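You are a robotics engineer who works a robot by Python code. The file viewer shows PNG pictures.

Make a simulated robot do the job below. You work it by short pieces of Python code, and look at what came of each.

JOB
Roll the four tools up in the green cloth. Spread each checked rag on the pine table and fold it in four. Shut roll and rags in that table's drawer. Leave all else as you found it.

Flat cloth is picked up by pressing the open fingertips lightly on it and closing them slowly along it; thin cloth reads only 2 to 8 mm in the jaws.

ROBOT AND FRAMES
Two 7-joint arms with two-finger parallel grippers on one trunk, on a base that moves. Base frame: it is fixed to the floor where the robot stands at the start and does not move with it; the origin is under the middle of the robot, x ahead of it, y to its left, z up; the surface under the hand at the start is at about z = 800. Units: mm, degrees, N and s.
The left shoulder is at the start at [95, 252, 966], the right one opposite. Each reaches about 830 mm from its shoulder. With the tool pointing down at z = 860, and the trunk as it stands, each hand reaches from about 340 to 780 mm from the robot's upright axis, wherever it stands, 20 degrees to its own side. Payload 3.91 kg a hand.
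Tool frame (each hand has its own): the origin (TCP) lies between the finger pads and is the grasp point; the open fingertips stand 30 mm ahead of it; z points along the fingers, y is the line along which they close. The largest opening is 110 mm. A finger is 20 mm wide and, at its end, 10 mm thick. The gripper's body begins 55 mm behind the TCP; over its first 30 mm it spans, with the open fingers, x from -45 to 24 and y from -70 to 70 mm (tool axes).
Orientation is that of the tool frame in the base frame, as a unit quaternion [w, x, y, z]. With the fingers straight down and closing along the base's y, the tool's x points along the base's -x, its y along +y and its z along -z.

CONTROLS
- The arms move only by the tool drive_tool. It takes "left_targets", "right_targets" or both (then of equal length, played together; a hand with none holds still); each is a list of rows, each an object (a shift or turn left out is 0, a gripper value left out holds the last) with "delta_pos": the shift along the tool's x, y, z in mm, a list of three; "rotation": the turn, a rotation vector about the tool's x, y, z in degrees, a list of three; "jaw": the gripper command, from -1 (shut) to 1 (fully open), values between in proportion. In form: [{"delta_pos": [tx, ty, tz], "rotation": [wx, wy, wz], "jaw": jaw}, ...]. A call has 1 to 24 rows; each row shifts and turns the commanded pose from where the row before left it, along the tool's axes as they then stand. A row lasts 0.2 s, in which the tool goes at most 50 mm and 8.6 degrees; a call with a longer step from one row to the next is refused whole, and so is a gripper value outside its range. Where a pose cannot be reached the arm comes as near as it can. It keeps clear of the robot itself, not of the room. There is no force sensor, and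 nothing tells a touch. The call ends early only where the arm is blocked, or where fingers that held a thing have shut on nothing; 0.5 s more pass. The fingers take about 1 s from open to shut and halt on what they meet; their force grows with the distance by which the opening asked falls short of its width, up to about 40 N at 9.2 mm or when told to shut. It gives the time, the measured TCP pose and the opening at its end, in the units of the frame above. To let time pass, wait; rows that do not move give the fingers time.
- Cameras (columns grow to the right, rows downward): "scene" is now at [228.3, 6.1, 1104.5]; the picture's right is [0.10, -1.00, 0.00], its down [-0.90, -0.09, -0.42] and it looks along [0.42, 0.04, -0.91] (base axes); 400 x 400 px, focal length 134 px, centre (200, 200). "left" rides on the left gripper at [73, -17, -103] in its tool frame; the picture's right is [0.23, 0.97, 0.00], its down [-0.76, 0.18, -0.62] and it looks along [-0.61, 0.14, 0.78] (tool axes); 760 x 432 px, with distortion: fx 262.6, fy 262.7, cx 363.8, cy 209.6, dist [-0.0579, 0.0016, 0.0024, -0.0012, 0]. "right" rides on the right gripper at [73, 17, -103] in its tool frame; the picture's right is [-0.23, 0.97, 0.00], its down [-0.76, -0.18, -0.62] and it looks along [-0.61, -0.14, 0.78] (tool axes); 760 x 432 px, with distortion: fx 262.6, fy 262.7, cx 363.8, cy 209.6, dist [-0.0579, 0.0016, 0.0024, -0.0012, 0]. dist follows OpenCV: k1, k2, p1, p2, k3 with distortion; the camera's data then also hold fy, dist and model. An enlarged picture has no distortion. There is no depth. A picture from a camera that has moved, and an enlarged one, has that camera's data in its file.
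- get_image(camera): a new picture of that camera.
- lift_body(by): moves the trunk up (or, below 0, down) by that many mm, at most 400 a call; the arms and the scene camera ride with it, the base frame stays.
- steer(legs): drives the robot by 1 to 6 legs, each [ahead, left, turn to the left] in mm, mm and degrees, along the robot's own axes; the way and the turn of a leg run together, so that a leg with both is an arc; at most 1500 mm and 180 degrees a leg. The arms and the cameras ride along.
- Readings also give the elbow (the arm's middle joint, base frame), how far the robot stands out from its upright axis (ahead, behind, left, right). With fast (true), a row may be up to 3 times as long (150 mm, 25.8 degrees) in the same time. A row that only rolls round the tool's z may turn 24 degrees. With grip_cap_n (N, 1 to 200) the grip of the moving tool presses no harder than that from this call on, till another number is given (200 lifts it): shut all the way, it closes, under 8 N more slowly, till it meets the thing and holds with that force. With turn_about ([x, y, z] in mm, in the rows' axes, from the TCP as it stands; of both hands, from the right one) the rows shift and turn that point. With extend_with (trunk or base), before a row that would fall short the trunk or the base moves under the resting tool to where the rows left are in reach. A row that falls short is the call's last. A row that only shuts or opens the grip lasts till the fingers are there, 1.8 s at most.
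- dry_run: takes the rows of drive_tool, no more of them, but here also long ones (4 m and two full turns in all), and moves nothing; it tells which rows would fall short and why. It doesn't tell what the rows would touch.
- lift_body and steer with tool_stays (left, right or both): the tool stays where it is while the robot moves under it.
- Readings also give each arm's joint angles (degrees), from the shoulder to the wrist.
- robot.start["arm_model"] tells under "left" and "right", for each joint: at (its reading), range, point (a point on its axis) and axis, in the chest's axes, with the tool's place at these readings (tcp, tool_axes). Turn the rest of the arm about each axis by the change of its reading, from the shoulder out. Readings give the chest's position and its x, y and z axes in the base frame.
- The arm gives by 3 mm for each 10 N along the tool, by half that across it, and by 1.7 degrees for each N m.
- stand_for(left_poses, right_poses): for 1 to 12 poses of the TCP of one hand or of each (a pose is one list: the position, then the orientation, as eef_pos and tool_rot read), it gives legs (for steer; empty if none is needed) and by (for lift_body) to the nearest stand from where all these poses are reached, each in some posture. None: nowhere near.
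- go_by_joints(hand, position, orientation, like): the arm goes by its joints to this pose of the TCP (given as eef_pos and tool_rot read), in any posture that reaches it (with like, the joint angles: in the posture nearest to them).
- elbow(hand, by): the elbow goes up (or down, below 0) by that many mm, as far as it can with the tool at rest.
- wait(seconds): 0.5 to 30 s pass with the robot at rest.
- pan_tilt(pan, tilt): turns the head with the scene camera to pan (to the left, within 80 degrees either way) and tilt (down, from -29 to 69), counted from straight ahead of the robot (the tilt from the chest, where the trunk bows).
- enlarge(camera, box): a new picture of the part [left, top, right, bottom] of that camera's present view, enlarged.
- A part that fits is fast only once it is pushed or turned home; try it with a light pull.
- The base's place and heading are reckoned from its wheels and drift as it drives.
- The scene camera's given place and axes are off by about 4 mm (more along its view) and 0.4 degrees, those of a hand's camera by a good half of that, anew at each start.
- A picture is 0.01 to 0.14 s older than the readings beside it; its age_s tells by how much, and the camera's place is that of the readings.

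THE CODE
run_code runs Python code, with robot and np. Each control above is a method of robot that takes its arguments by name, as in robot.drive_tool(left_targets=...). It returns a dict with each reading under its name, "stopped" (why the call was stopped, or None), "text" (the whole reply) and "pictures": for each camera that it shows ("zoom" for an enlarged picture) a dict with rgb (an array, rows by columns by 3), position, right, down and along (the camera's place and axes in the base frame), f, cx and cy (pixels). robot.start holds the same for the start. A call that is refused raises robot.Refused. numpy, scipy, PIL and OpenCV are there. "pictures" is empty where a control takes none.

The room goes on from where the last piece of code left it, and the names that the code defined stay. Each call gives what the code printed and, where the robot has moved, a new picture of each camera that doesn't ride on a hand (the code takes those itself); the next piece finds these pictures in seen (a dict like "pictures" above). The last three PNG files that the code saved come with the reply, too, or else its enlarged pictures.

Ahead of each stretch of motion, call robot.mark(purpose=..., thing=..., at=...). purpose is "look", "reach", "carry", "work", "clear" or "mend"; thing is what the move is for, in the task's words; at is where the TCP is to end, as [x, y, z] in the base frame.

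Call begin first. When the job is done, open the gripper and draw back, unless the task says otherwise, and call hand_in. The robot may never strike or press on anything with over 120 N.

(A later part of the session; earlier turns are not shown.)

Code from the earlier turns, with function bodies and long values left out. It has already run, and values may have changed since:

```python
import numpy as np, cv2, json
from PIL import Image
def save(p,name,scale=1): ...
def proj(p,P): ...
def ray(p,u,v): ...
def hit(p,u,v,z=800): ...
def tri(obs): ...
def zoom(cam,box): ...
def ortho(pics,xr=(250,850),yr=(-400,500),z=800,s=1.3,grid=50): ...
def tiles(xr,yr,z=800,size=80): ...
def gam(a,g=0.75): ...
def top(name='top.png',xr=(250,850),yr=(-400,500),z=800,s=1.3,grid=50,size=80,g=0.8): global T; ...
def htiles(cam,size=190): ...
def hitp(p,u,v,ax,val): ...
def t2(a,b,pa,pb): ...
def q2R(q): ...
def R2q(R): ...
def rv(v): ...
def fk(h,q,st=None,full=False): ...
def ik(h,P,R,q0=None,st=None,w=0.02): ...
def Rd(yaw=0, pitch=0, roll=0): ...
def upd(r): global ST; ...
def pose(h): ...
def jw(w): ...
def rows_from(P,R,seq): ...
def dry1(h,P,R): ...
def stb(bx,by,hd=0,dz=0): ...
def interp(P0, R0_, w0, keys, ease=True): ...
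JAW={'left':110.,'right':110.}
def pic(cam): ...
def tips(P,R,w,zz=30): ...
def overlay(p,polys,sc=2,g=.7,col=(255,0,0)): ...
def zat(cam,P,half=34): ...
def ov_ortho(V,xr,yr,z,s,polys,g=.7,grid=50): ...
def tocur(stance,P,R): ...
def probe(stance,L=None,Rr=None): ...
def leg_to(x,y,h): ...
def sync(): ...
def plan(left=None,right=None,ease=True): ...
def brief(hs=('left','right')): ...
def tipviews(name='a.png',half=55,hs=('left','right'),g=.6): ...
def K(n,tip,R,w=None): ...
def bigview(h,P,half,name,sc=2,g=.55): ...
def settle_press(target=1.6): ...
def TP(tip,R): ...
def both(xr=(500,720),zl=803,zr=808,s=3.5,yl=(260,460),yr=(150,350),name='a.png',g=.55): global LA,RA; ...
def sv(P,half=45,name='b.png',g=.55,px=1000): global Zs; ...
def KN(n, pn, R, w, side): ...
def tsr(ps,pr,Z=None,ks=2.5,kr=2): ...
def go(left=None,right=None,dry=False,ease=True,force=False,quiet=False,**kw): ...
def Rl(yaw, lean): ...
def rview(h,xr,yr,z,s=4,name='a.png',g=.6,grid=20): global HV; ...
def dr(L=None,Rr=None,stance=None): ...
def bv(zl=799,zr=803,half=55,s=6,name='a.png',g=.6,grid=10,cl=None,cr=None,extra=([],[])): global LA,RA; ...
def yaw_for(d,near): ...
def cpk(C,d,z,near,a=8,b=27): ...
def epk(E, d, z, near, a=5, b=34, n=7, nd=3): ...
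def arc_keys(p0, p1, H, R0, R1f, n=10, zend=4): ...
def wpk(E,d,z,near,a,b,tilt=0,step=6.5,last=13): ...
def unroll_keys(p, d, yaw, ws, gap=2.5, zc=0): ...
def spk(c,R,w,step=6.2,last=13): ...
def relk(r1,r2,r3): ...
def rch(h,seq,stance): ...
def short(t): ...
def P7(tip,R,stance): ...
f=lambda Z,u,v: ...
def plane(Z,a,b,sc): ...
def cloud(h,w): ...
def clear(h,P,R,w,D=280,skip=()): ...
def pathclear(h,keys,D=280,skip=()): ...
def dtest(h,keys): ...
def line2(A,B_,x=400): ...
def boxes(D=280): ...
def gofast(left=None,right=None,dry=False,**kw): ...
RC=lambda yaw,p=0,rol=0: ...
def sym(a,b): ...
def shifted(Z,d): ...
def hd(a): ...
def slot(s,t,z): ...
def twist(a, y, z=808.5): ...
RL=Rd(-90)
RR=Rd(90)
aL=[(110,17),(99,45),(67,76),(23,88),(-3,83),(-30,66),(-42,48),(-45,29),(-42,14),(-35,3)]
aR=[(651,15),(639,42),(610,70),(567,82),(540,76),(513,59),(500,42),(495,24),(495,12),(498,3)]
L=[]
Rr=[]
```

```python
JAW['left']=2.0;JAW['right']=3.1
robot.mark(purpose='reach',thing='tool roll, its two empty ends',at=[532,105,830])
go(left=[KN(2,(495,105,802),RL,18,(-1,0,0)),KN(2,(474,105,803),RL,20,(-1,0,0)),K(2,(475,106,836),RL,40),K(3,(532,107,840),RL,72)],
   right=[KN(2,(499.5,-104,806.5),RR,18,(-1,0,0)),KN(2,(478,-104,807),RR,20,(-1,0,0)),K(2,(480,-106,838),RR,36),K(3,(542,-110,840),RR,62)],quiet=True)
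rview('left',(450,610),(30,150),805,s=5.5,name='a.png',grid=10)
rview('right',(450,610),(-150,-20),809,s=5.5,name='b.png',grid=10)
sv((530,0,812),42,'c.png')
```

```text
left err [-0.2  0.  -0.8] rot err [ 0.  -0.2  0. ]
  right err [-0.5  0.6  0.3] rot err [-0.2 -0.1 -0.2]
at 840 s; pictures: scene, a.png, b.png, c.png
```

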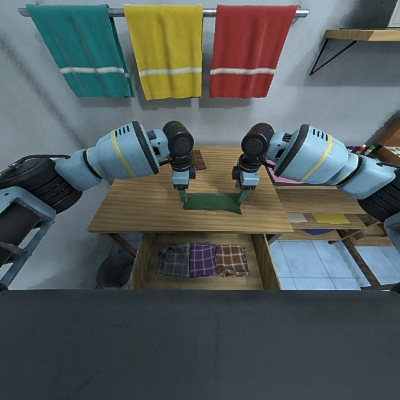

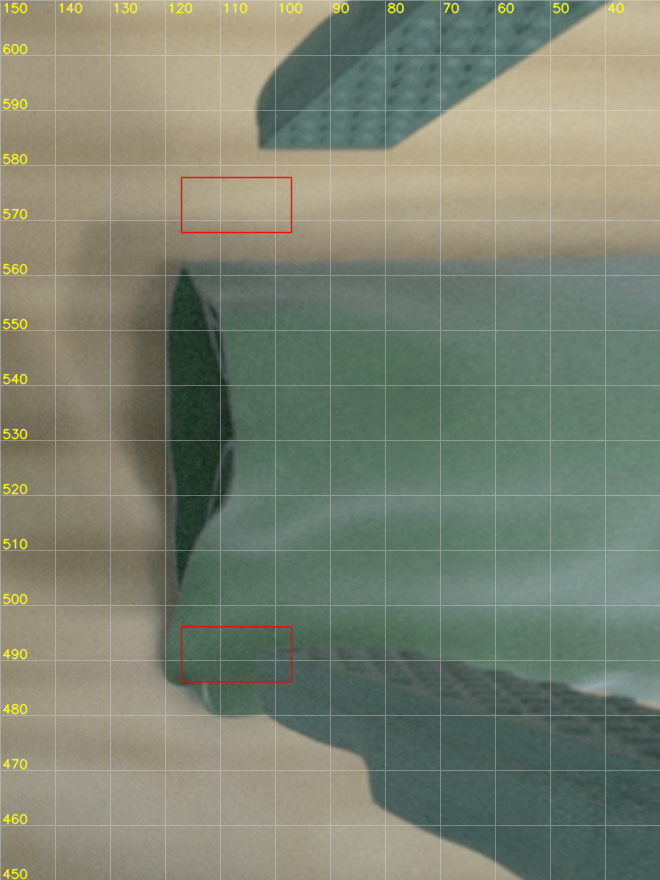

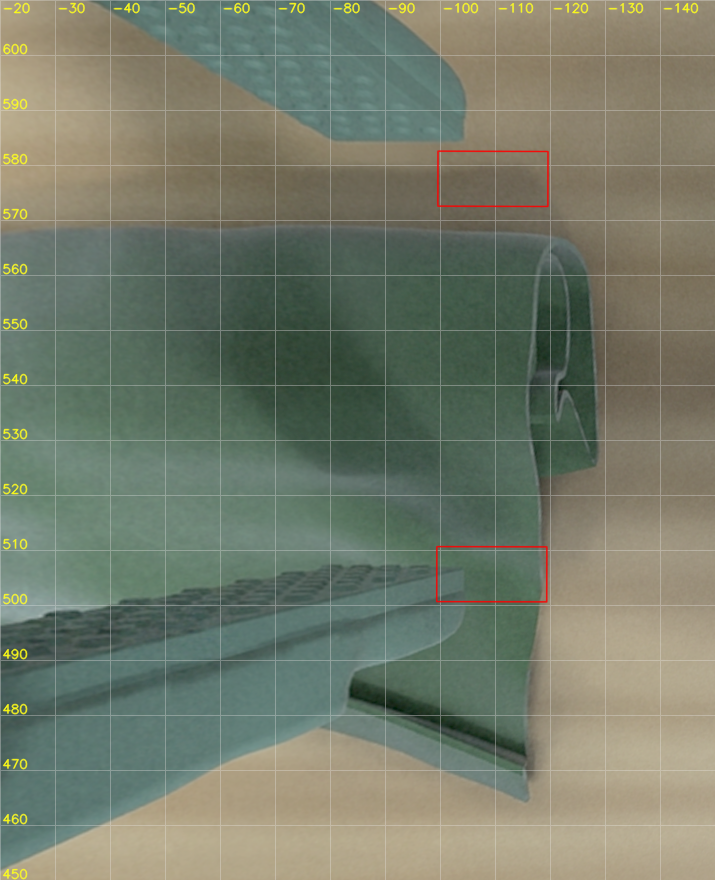

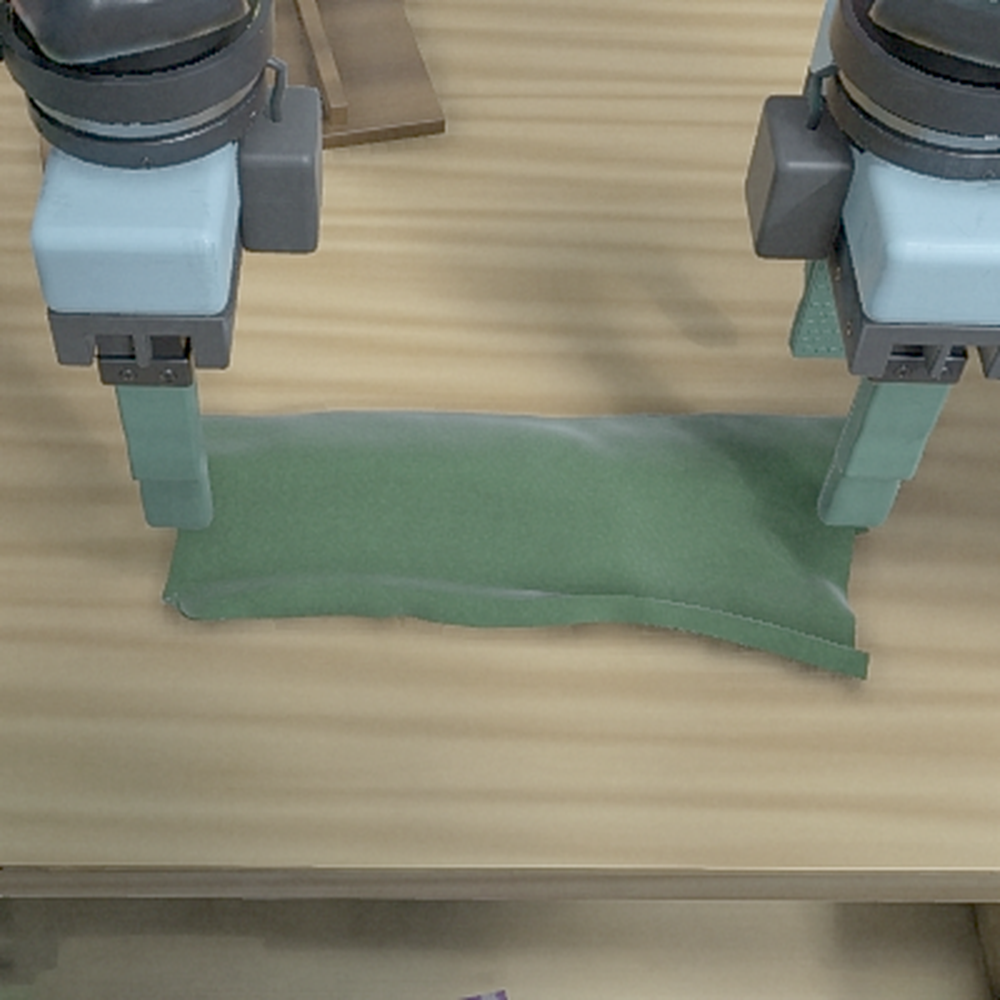

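```python
go(left=[K(4,(532,106.5,800.0),RL,68)],right=[K(4,(545,-110,804.0),RR,55)],quiet=True)
wl=np.linspace(68,13,9)[1:]; wr=np.linspace(55,13,9)[1:]
L=[K(1,(532,106.5-2.5*(i+1)/8,800.0),RL,w) for i,w in enumerate(wl)]+[K(1,(532,104,800.2),RL,0),K(2,(532,104,800.6),RL,0)]
Rr=[K(1,(545,-110+2*(i+1)/8,804.0),RR,w) for i,w in enumerate(wr)]+[K(1,(545,-108,804.2),RR,0),K(2,(545,-108,804.6),RR,0)]
go(left=L,right=Rr,ease=False,grip_cap_n=22)
tipviews('a.png',60)
sv((535,0,812),42,'c.png')
```

```text
left err [ 0.  -0.1  0.2] rot err [ 0.  -0.2  0. ]
  right err [-0.5  0.8  1. ] rot err [-0.1 -0.1 -0.2]
  left err [-0.2  0.2 -0.2] rot err [-0.1 -0.2 -0.2]
  right err [-0.6  0.9  2.4] rot err [0.3 0.  0. ]
  left [531.8 104.2 830.4] z-ax [0.0, -0.0, -1.0] y-ax [1.0, -0.0, 0.0] open 6.8 q [110, 18, -84, 83, 79, -91, -27] elb [367, 366, 1021]
  right [ 544.4 -107.1  837. ] z-ax [0.0, 0.01, -1.0] y-ax [-1.0, 0.0, 0.0] open 6.5 q [110, 32, -83, 90, 80, -91, -30] elb [365, -359, 1025]
  t 865.2 base [-16.6, 30.7, 1.8] chest [39.7, 30.8, 1090.7]
at 865 s; pictures: scene, a.png, c.png
```

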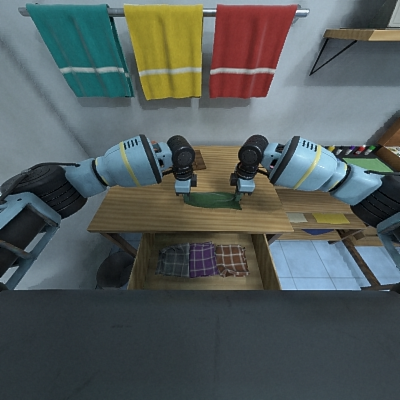

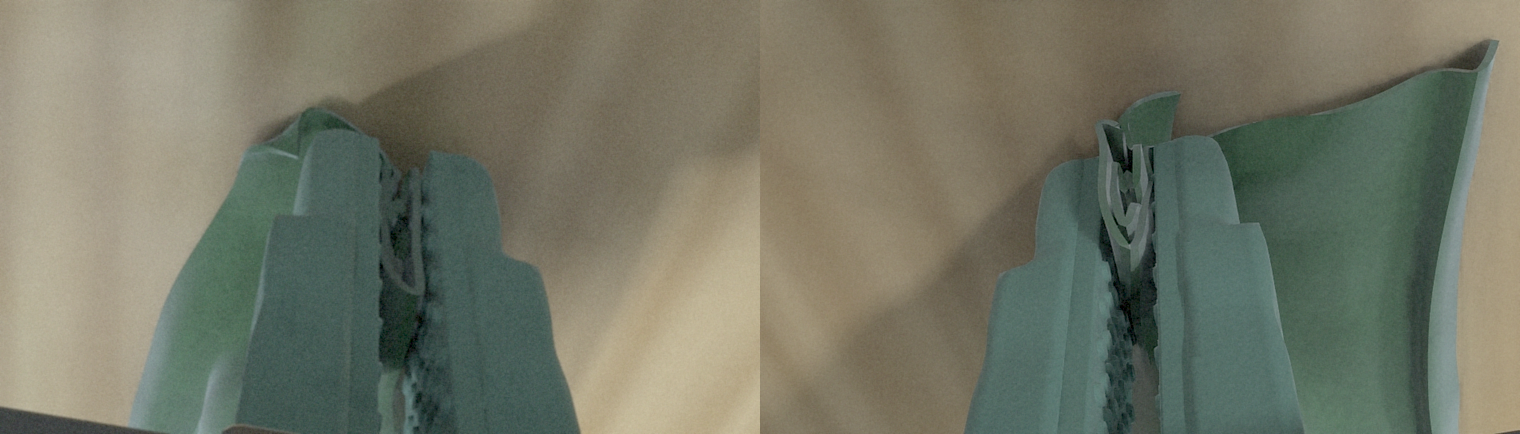

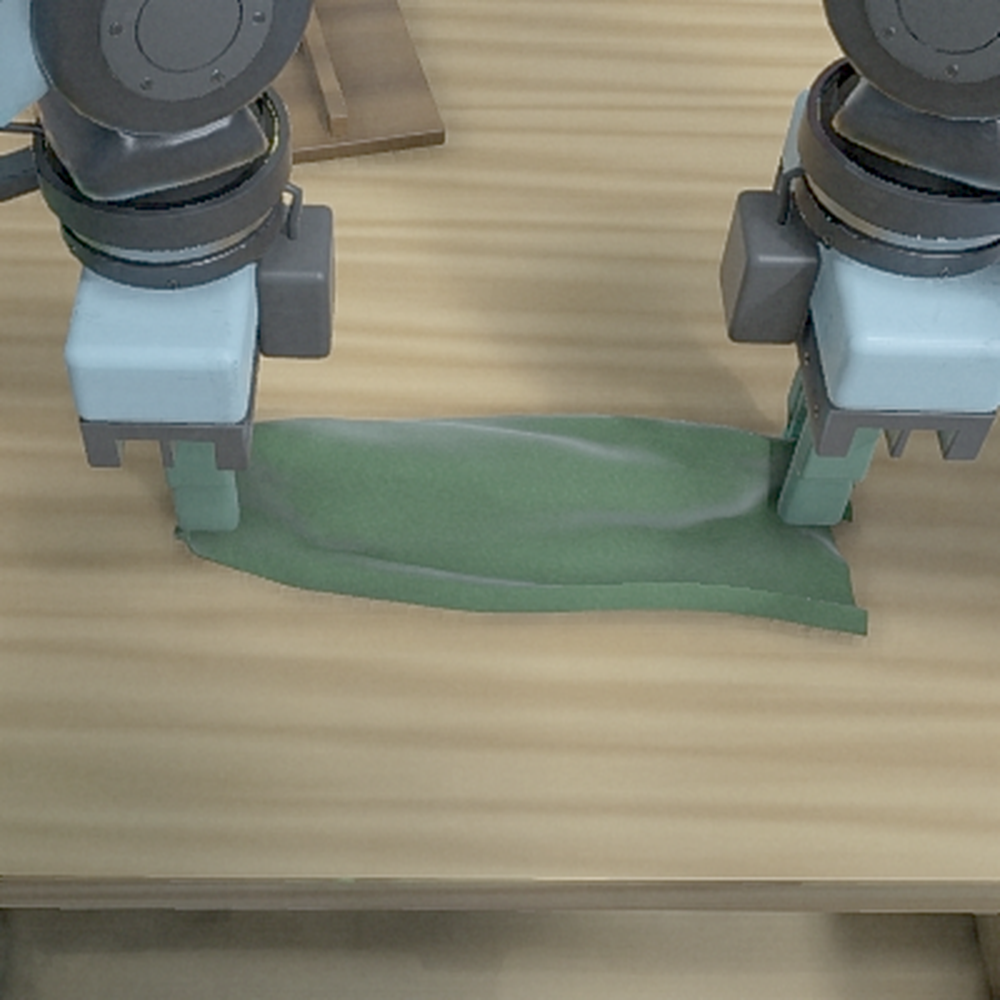

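```python
robot.mark(purpose='carry',thing='tool roll',at=[238,130,660])
go(left=[K(6,(528,102.5,845),RL,0)],right=[K(6,(540,-106.5,849.5),RR,0)])
tipviews('a.png',60)
sv((530,0,845),46,'c.png')
```

```text
left err [ 0.  -0.1 -0.7] rot err [ 0.  -0.2 -0.2]
  right err [-0.4  0.2  0.9] rot err [0.2 0.  0. ]
  left [528.  102.4 874.3] z-ax [0.0, -0.0, -1.0] y-ax [1.0, -0.0, 0.0] open 6.8 q [113, 18, -82, 85, 82, -95, -25] elb [370, 367, 1041]
  right [ 539.6 -106.3  880.4] z-ax [0.0, 0.0, -1.0] y-ax [-1.0, 0.0, 0.0] open 5.8 q [114, 32, -81, 92, 84, -95, -29] elb [367, -361, 1046]
  t 866.8 base [-16.6, 30.7, 1.8] chest [40.1, 30.7, 1090.8]
at 867 s; pictures: scene, a.png, c.png
```

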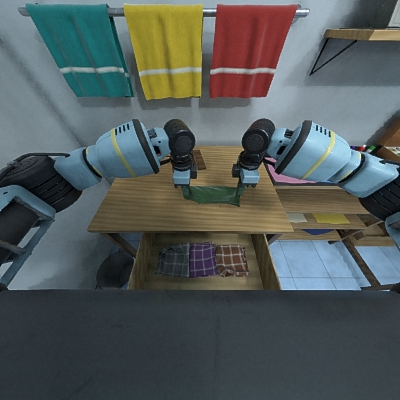

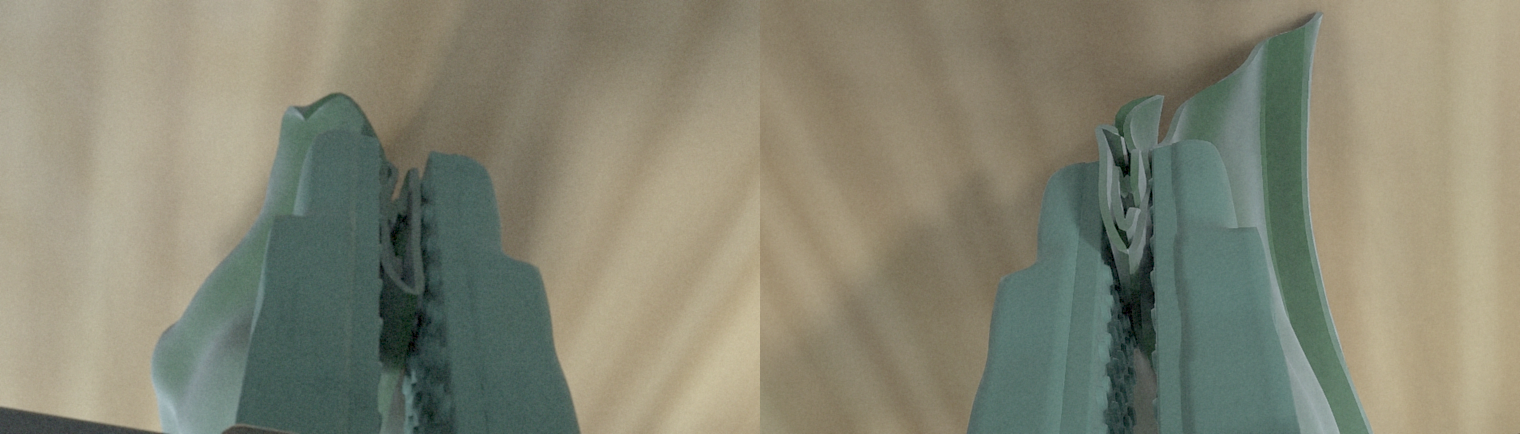

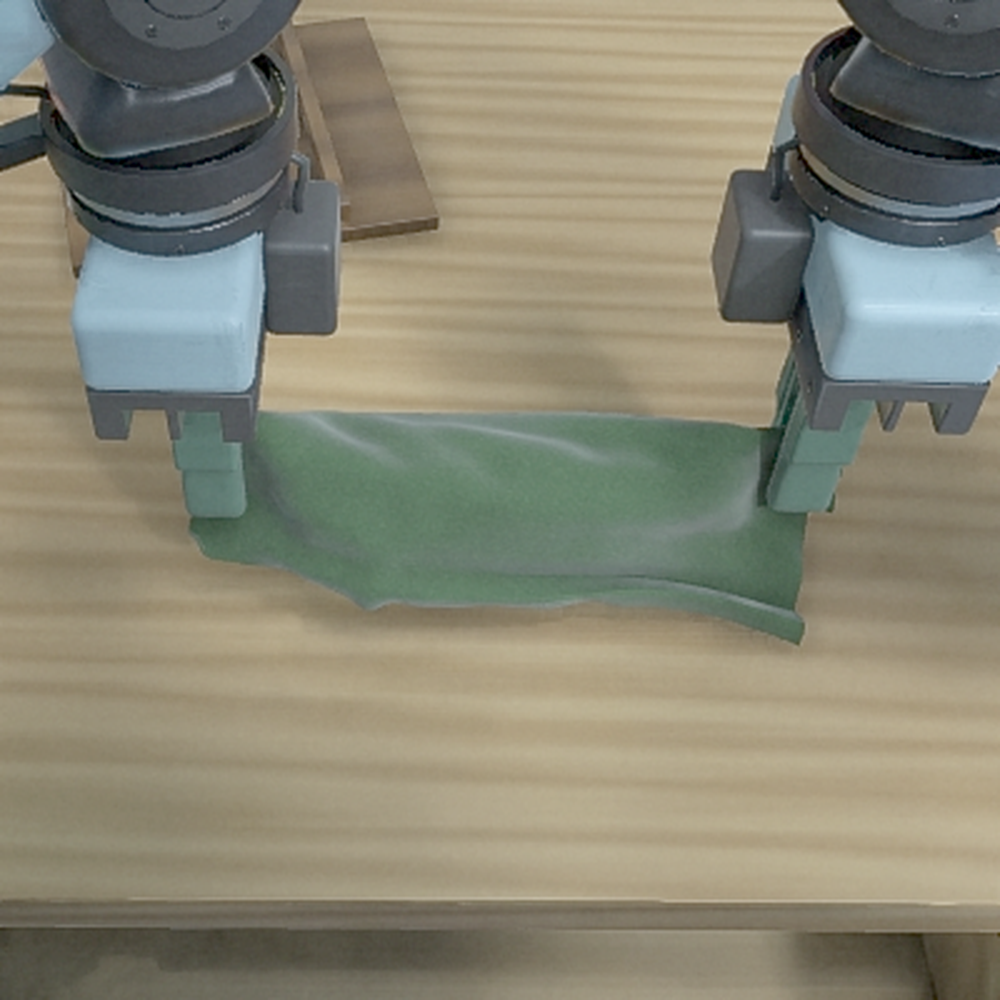

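```python
for lab,st in (('a',(-140,30,1.8,0)),('b',(-140,30,1.8,-60)),('c',(-140,30,1.8,-120)),('d',(-120,30,1.8,0)),('e',(-155,30,1.8,0))):
    try:
        sl=[((400,125,860),RL),((300,130,840),RL),((268,132,760),RL),((268,132,665),RL),((232,132,626),RL),((232,132,800),RL)]
        sr=[((410,-83,864),RR),((310,-78,844),RR),((279,-76,764),RR),((279,-76,670),RR),((243,-76,632),RR),((243,-76,800),RR)]
        print(lab,st,short(rch('left',sl,st)),'|',short(rch('right',sr,st)))
    except Exception as e: print(lab,'ERR',e)
```

```text
a ERR too many values to unpack (expected 3)
b ERR too many values to unpack (expected 3)
c ERR too many values to unpack (expected 3)
d ERR too many values to unpack (expected 3)
e ERR too many values to unpack (expected 3)
at 867 s; pictures: none, as the robot has not moved
```

```python
sl=[((400,125,860),RL),((300,130,840),RL),((268,132,760),RL),((268,132,665),RL),((232,132,626),RL),((232,132,800),RL)]
sr=[((410,-83,864),RR),((310,-78,844),RR),((279,-76,764),RR),((279,-76,670),RR),((243,-76,632),RR),((243,-76,800),RR)]
up=lambda s,dz:[(np.array(p)+[0,0,dz],R) for p,R in s]
for bx in (-120,-140,-155):
    for dz in (0,60,120):
        st=(bx,30,1.8)
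        print(bx,'trunk down',dz,short(rch('left',up(sl,dz),st)),'|',short(rch('right',up(sr,dz),st)))
for h,s in (('left',sl),('right',sr)):
    for p,R in s:
        c=clear(h,np.array(p)-30*R[:,2],R,8); print(h,p,{k:round(v) for k,v in c.items() if v<60})
```

```text
-120 trunk down 0 OK | OK
-120 trunk down 60 OK | OK
-120 trunk down 120 OK | OK
-140 trunk down 0 OK | OK
-140 trunk down 60 OK | OK
-140 trunk down 120 OK | OK
-155 trunk down 0 OK | OK
-155 trunk down 60 OK | OK
-155 trunk down 120 OK | OK
left (400, 125, 860) {}
left (300, 130, 840) {}
left (268, 132, 760) {}
left (268, 132, 665) {'front': 45, 'wl': 41, 'top': 50}
left (232, 132, 626) {'front': 9, 'wl': 20}
left (232, 132, 800) {}
right (410, -83, 864) {}
right (310, -78, 844) {}
right (279, -76, 764) {}
right (279, -76, 670) {'front': 50, 'wr': 49, 'top': 45}
right (243, -76, 632) {'front': 14, 'wr': 30}
right (243, -76, 800) {}
at 867 s; pictures: scene
```

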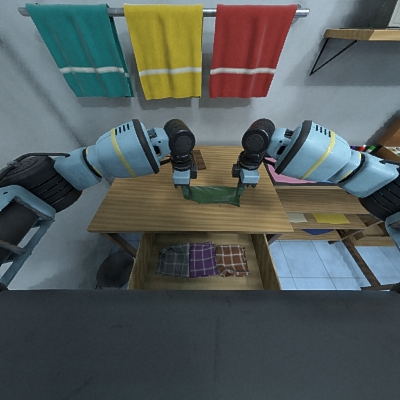

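```python
r=upd(robot.steer(legs=[leg_to(-150,27,1.8)])); print(r['stopped']); sync(); brief()
JAW['left']=0;JAW['right']=0
```

```text
None
  left [396.5  97.4 874.5] z-ax [0.0, -0.0, -1.0] y-ax [1.0, -0.01, 0.0] open 6.8 q [113, 18, -82, 85, 82, -95, -25] elb [240, 362, 1041]
  right [ 407.5 -111.   880.4] z-ax [0.0, 0.0, -1.0] y-ax [-1.0, 0.0, 0.0] open 5.8 q [114, 32, -81, 92, 84, -95, -29] elb [234, -366, 1046]
  t 868.5 base [-148.0, 26.0, 1.9] chest [-91.4, 27.4, 1090.9]
at 869 s; pictures: scene
```

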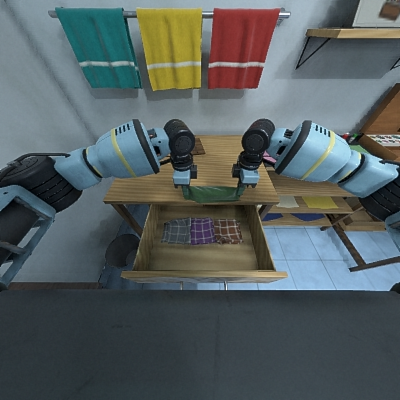

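```python
top('a.png',xr=(100,480),yr=(-260,310),z=630,s=1.9,grid=20,size=60,g=0.6)
top('b.png',xr=(80,330),yr=(-260,310),z=748,s=1.9,grid=20,size=60,g=0.6)
sv((400,0,845),46,'c.png')
```

```text
at 869 s; pictures: a.png, b.png, c.png
```

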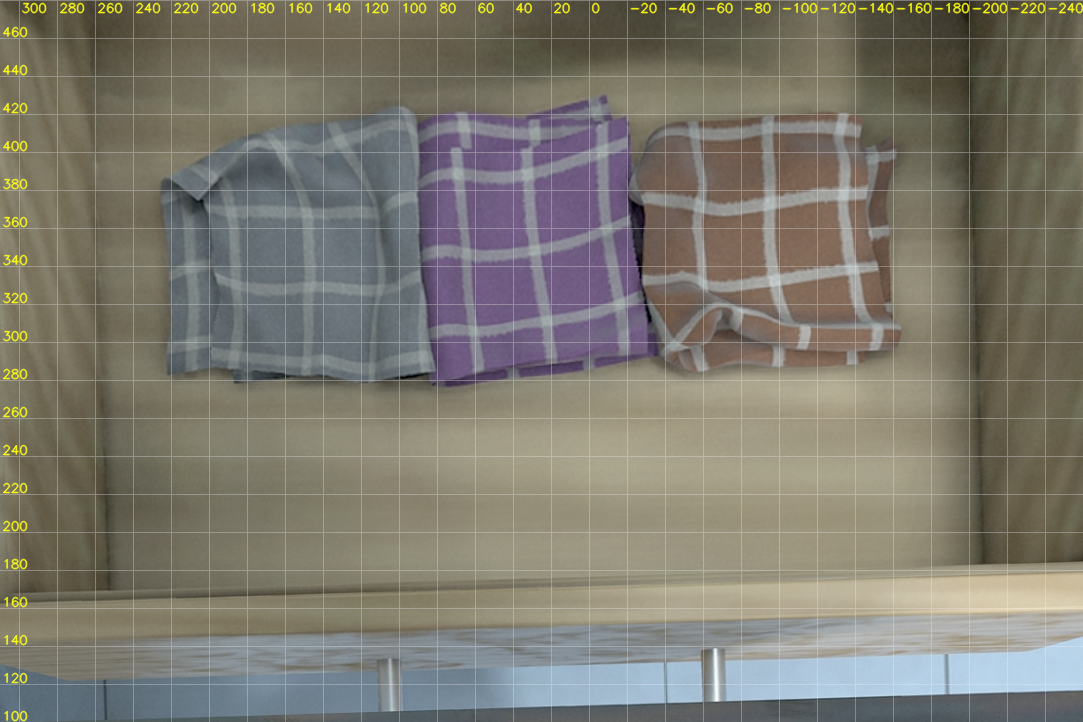

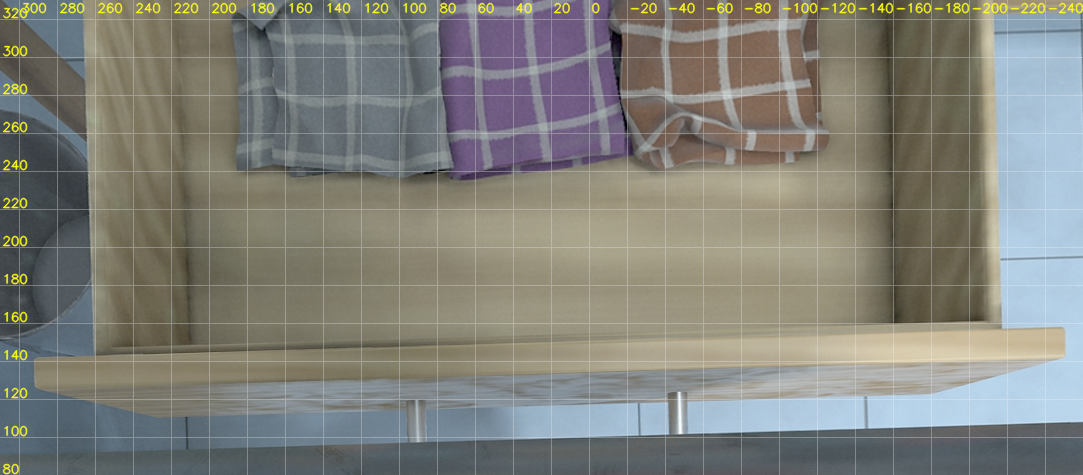

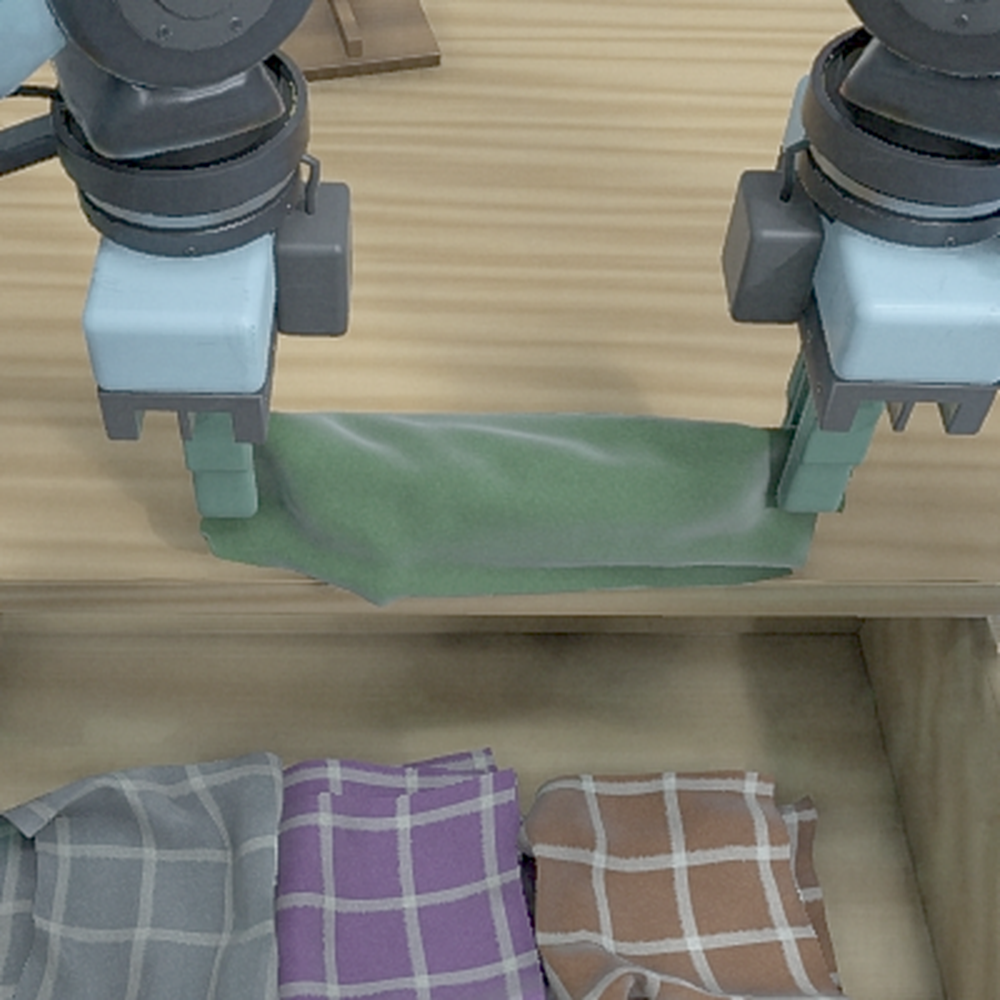

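```python
RL=Rd(-89.5);RR=Rd(90.5)
pl=[(5,(318,120,848)),(3,(272,128,800)),(6,(266,128,682))]
L=[K(n,p,RL,0) for n,p in pl]; Rr=[K(n,np.array(p)+[10.5,-208.5,5.3],RR,0) for n,p in pl]
print(pathclear('left',L)); print(pathclear('right',Rr))
go(left=L,right=Rr)
sv((265,25,670),40,'c.png')
tipviews('a.png',70)
```

```text
[('to', 45), ('to', 46), ('to', 51), ('to', 63), ('to', 77), ('to', 87), ('to', 98), ('to', 97), ('to', 81), ('to', 63), ('to', 53), ('fr', 47), ('fr', 43), ('fr', 43)]
[('to', 51), ('to', 51), ('to', 55), ('to', 65), ('to', 77), ('to', 86), ('to', 95), ('to', 99), ('to', 82), ('to', 63), ('to', 50), ('to', 47), ('to', 48), ('to', 48)]
  left err [ 0.2  0.1 -0.4] rot err [-0.1  0.2  0.1]
  right err [ 0.1 -0.1 -0.7] rot err [ 0.1  0.1 -0.2]
  left [266.2 128.1 711.6] z-ax [-0.0, -0.0, -1.0] y-ax [1.0, 0.01, -0.0] open 6.8 q [96, 29, -93, 109, 64, -83, -9] elb [190, 423, 950]
  right [276.6 -80.6 716.6] z-ax [-0.0, 0.0, -1.0] y-ax [-1.0, -0.01, 0.0] open 5.8 q [97, 34, -93, 112, 65, -83, -9] elb [205, -377, 958]
  t 871.7 base [-148.4, 26.0, 1.9] chest [-91.2, 27.3, 1090.4]
at 872 s; pictures: scene, c.png, a.png
```

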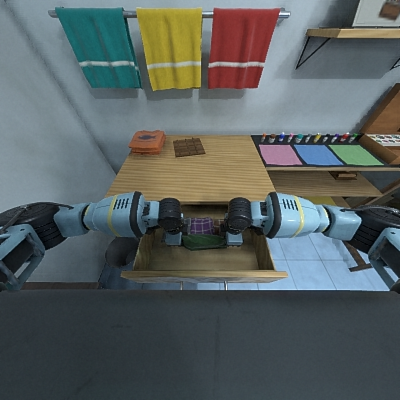

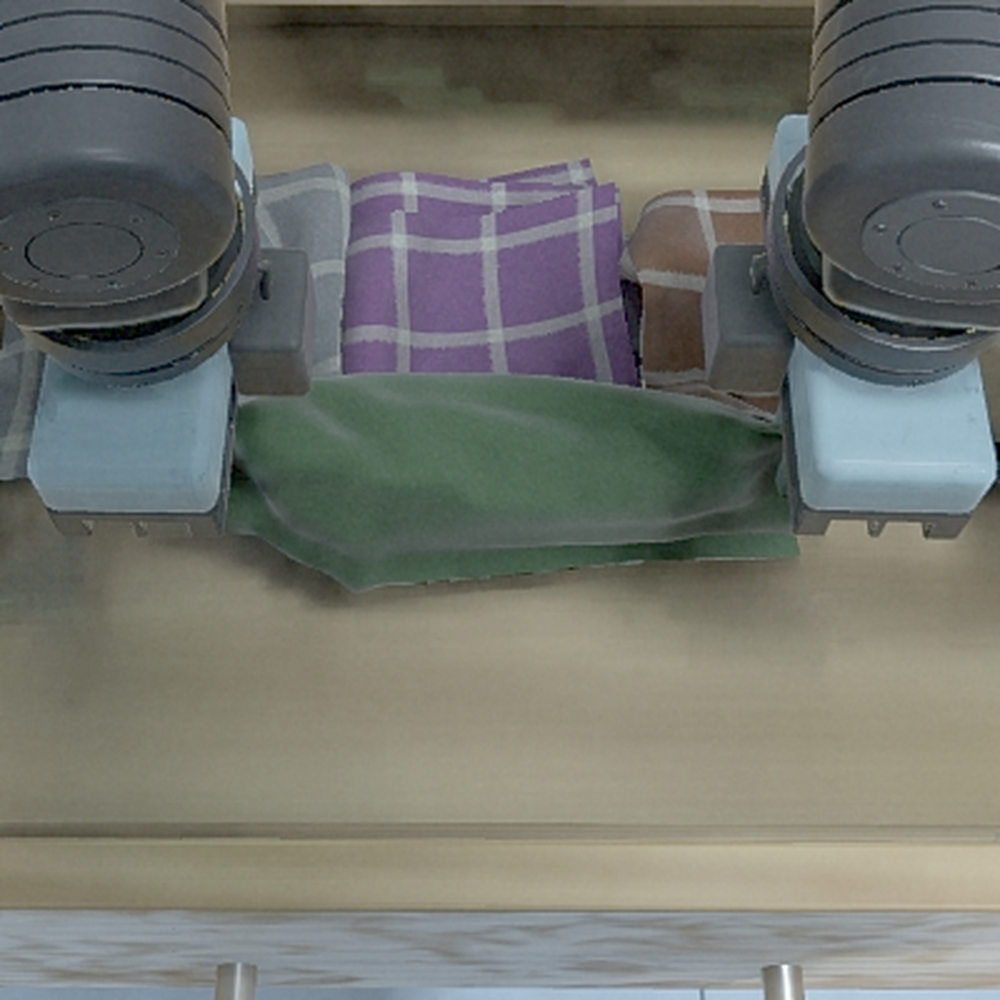

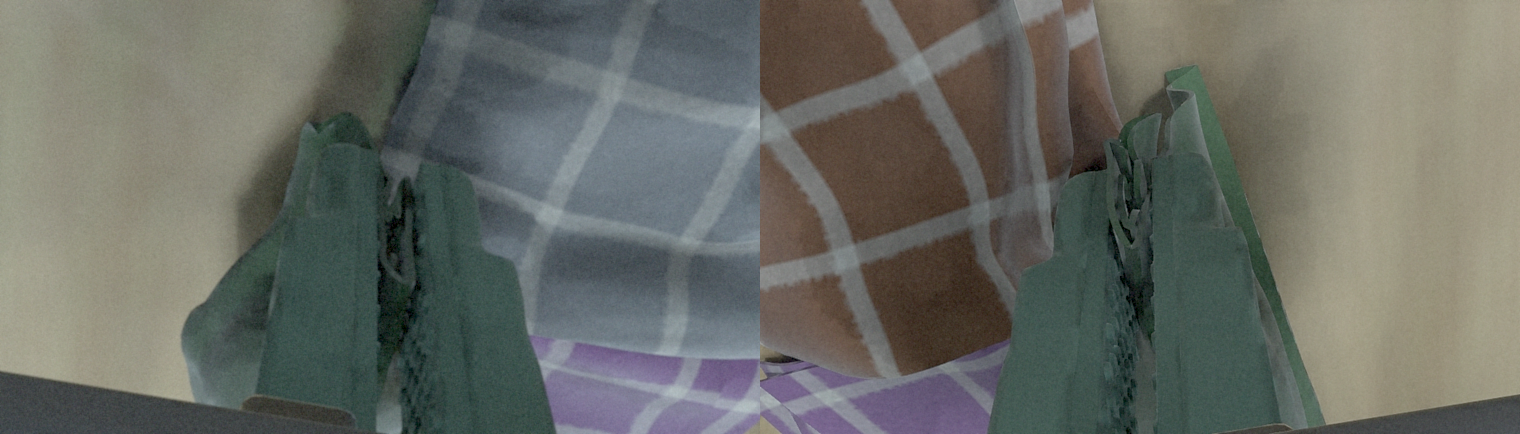

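```python
pl=[(2,(266,128,660)),(2,(257,128,645)),(2,(244,128,635)),(3,(230,128,629))]
L=[K(n,p,RL,0) for n,p in pl]; Rr=[K(n,np.array(p)+[9,-209,5.6],RR,0) for n,p in pl]
print(pathclear('left',L)); print(pathclear('right',Rr))
go(left=L,right=Rr,ease=False)
sv((235,25,640),38,'c.png')
tipviews('a.png',70)
```

```text
[('fr', 43), ('wl', 39), ('wl', 33), ('wl', 29), ('wl', 26), ('fr', 21), ('fr', 15), ('fr', 9), ('fr', 7)]
[('fr', 48), ('wr', 43), ('wr', 36), ('wr', 32), ('wr', 28), ('fr', 24), ('fr', 18), ('fr', 13), ('fr', 10)]
  left err [-0.3 -0.6 -0.2] rot err [-0.1  0.1  0.1]
  right err [0.8 0.3 1.3] rot err [ 0.2  0.  -0.2]
  left [229.7 127.4 658.8] z-ax [-0.0, -0.0, -1.0] y-ax [1.0, 0.01, -0.0] open 6.8 q [90, 29, -97, 110, 56, -80, -6] elb [173, 423, 918]
  right [239.8 -80.7 665.9] z-ax [-0.0, 0.0, -1.0] y-ax [-1.0, -0.01, -0.0] open 5.8 q [90, 34, -96, 113, 57, -79, -5] elb [189, -377, 928]
  t 874.2 base [-148.4, 26.0, 1.9] chest [-91.4, 27.3, 1090.4]
at 874 s; pictures: scene, c.png, a.png
```

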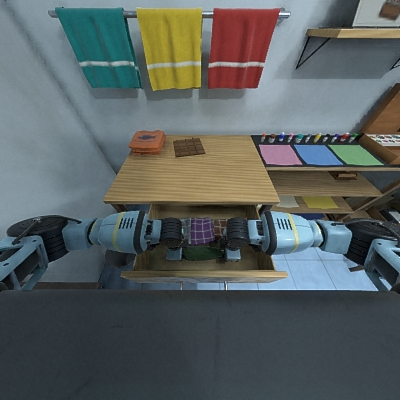

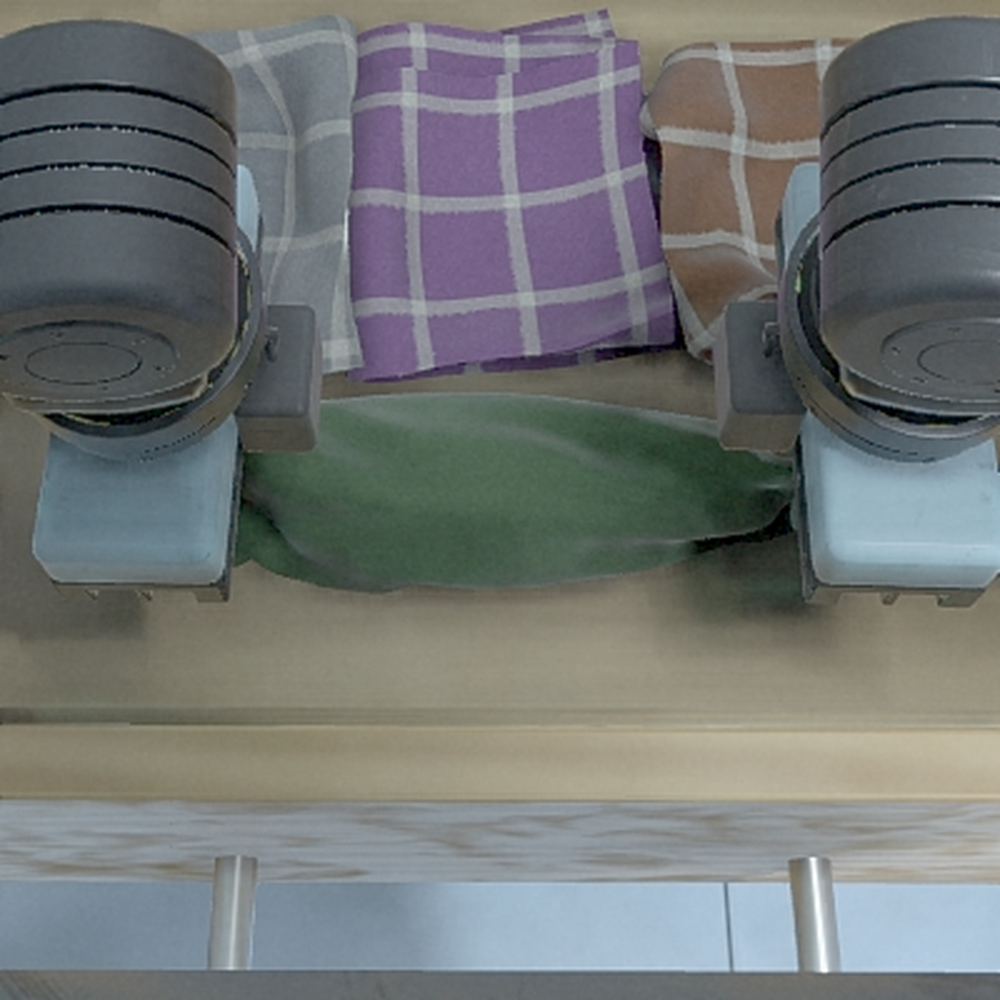

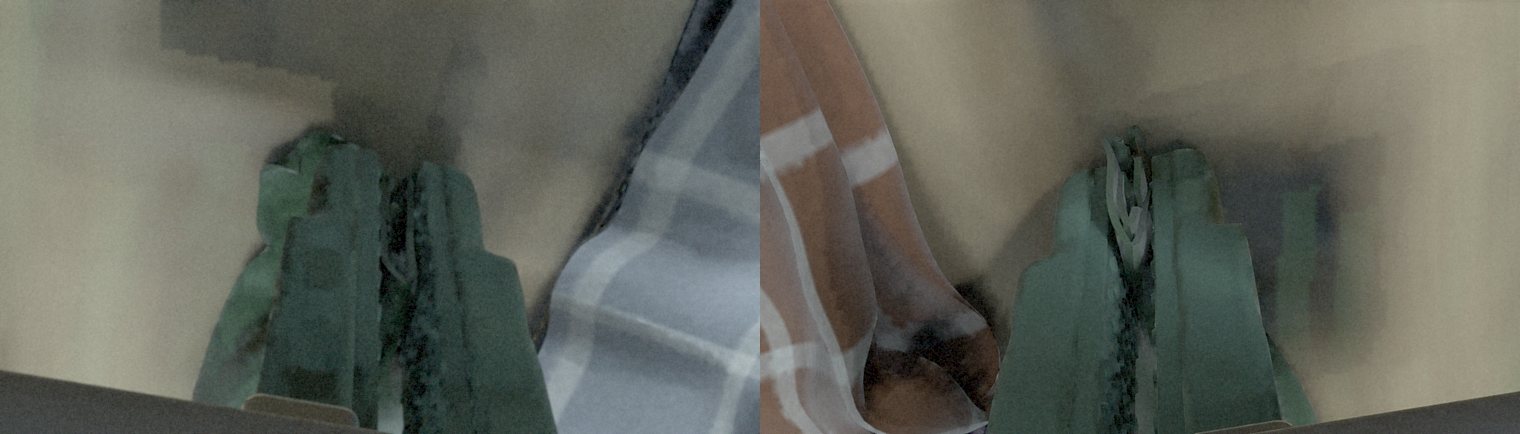

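```python
JAW['left']=6.8;JAW['right']=5.8
robot.mark(purpose='clear',thing='tool roll',at=[250,135,800])
L=[K(3,(231,128,631),RL,30),K(1,(232,129,636),RL,38),K(3,(238,130,690),RL,38),K(3,(250,135,765),RL,30)]
Rr=[K(3,(239.5,-81,638),RR,30),K(1,(240,-82,643),RR,38),K(3,(246,-84,696),RR,38),K(3,(255,-88,770),RR,30)]
print(pathclear('left',L)); print(pathclear('right',Rr))
go(left=L,right=Rr,quiet=True)
sv((250,25,640),40,'c.png')
zl=bigview('left',(232,120,640),60,'a.png',sc=1.3,g=.55)
zr=bigview('right',(240,-80,640),60,'b.png',sc=1.3,g=.55)
```

```text
[('fr', 7), ('fr', 7), ('fr', 8), ('fr', 9), ('fr', 11), ('fr', 13), ('fr', 15), ('fr', 36), ('fr', 62), ('fr', 69)]
[('fr', 10), ('fr', 11), ('fr', 11), ('fr', 11), ('fr', 13), ('fr', 15), ('fr', 19), ('fr', 42), ('fr', 62), ('fr', 69)]
  left err [ 0.1  0.1 -0.2] rot err [-0.3 -0.2  0.1]
  right err [ 0.4 -0.3  0.1] rot err [ 0.2  0.  -0.2]
at 882 s; pictures: scene, c.png, a.png, b.png
```

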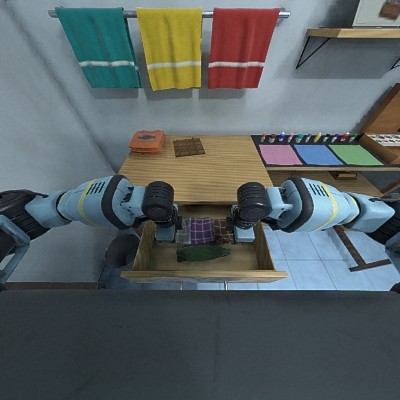

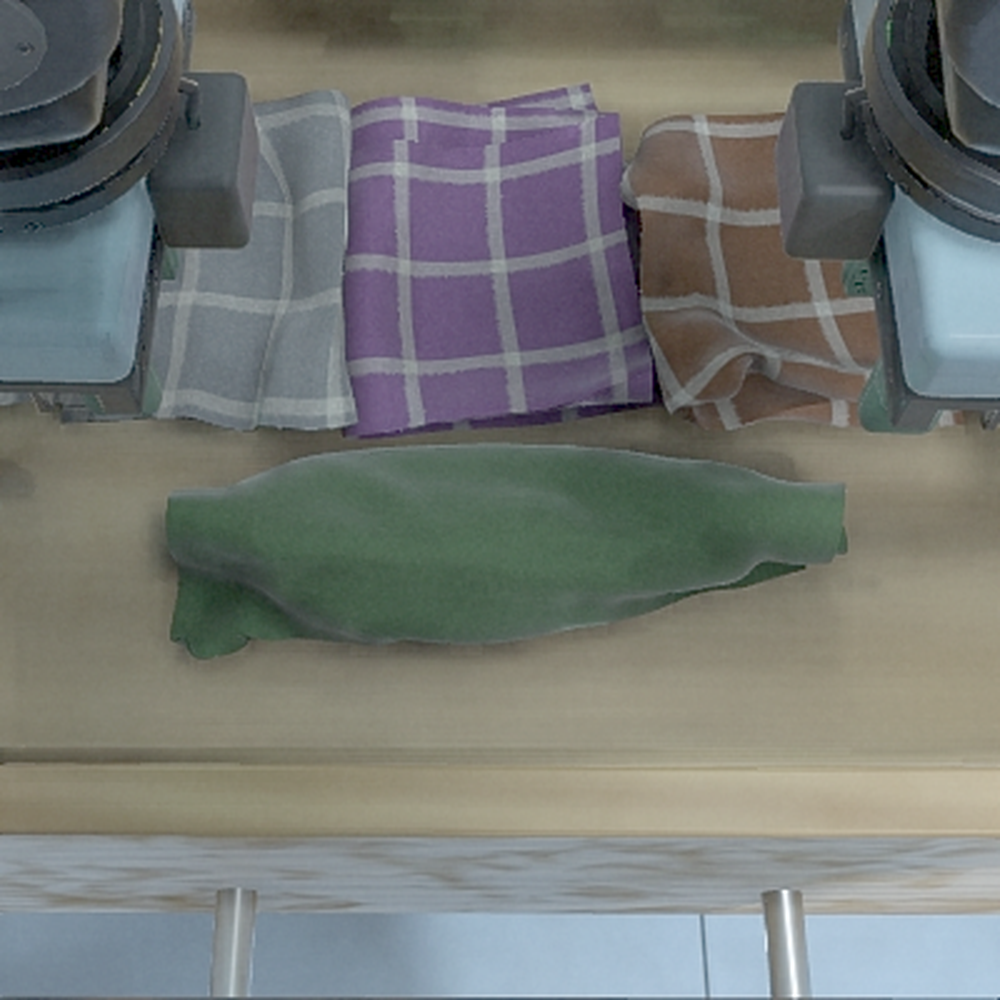

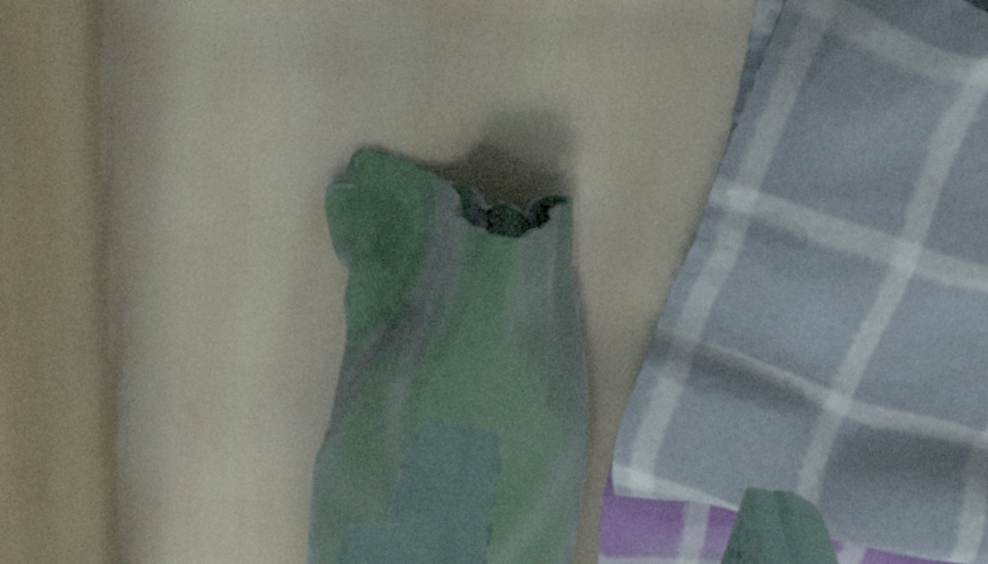

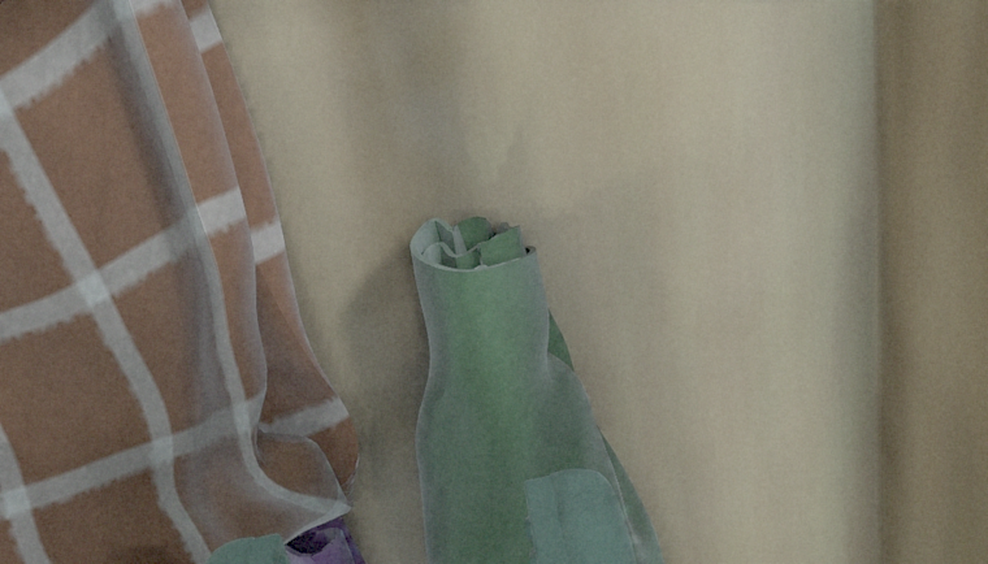

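```python
rview('left',(170,460),(60,270),636,s=3.6,name='a.png',grid=20)
rview('right',(170,460),(-215,-10),640,s=3.6,name='b.png',grid=20)
z=zoom('scene',[95,110,305,300]); Image.fromarray(gam(z['rgb'],.7)).resize((1000,905),Image.LANCZOS).save('c.png')
```

```text
at 882 s; pictures: a.png, b.png, c.png
```

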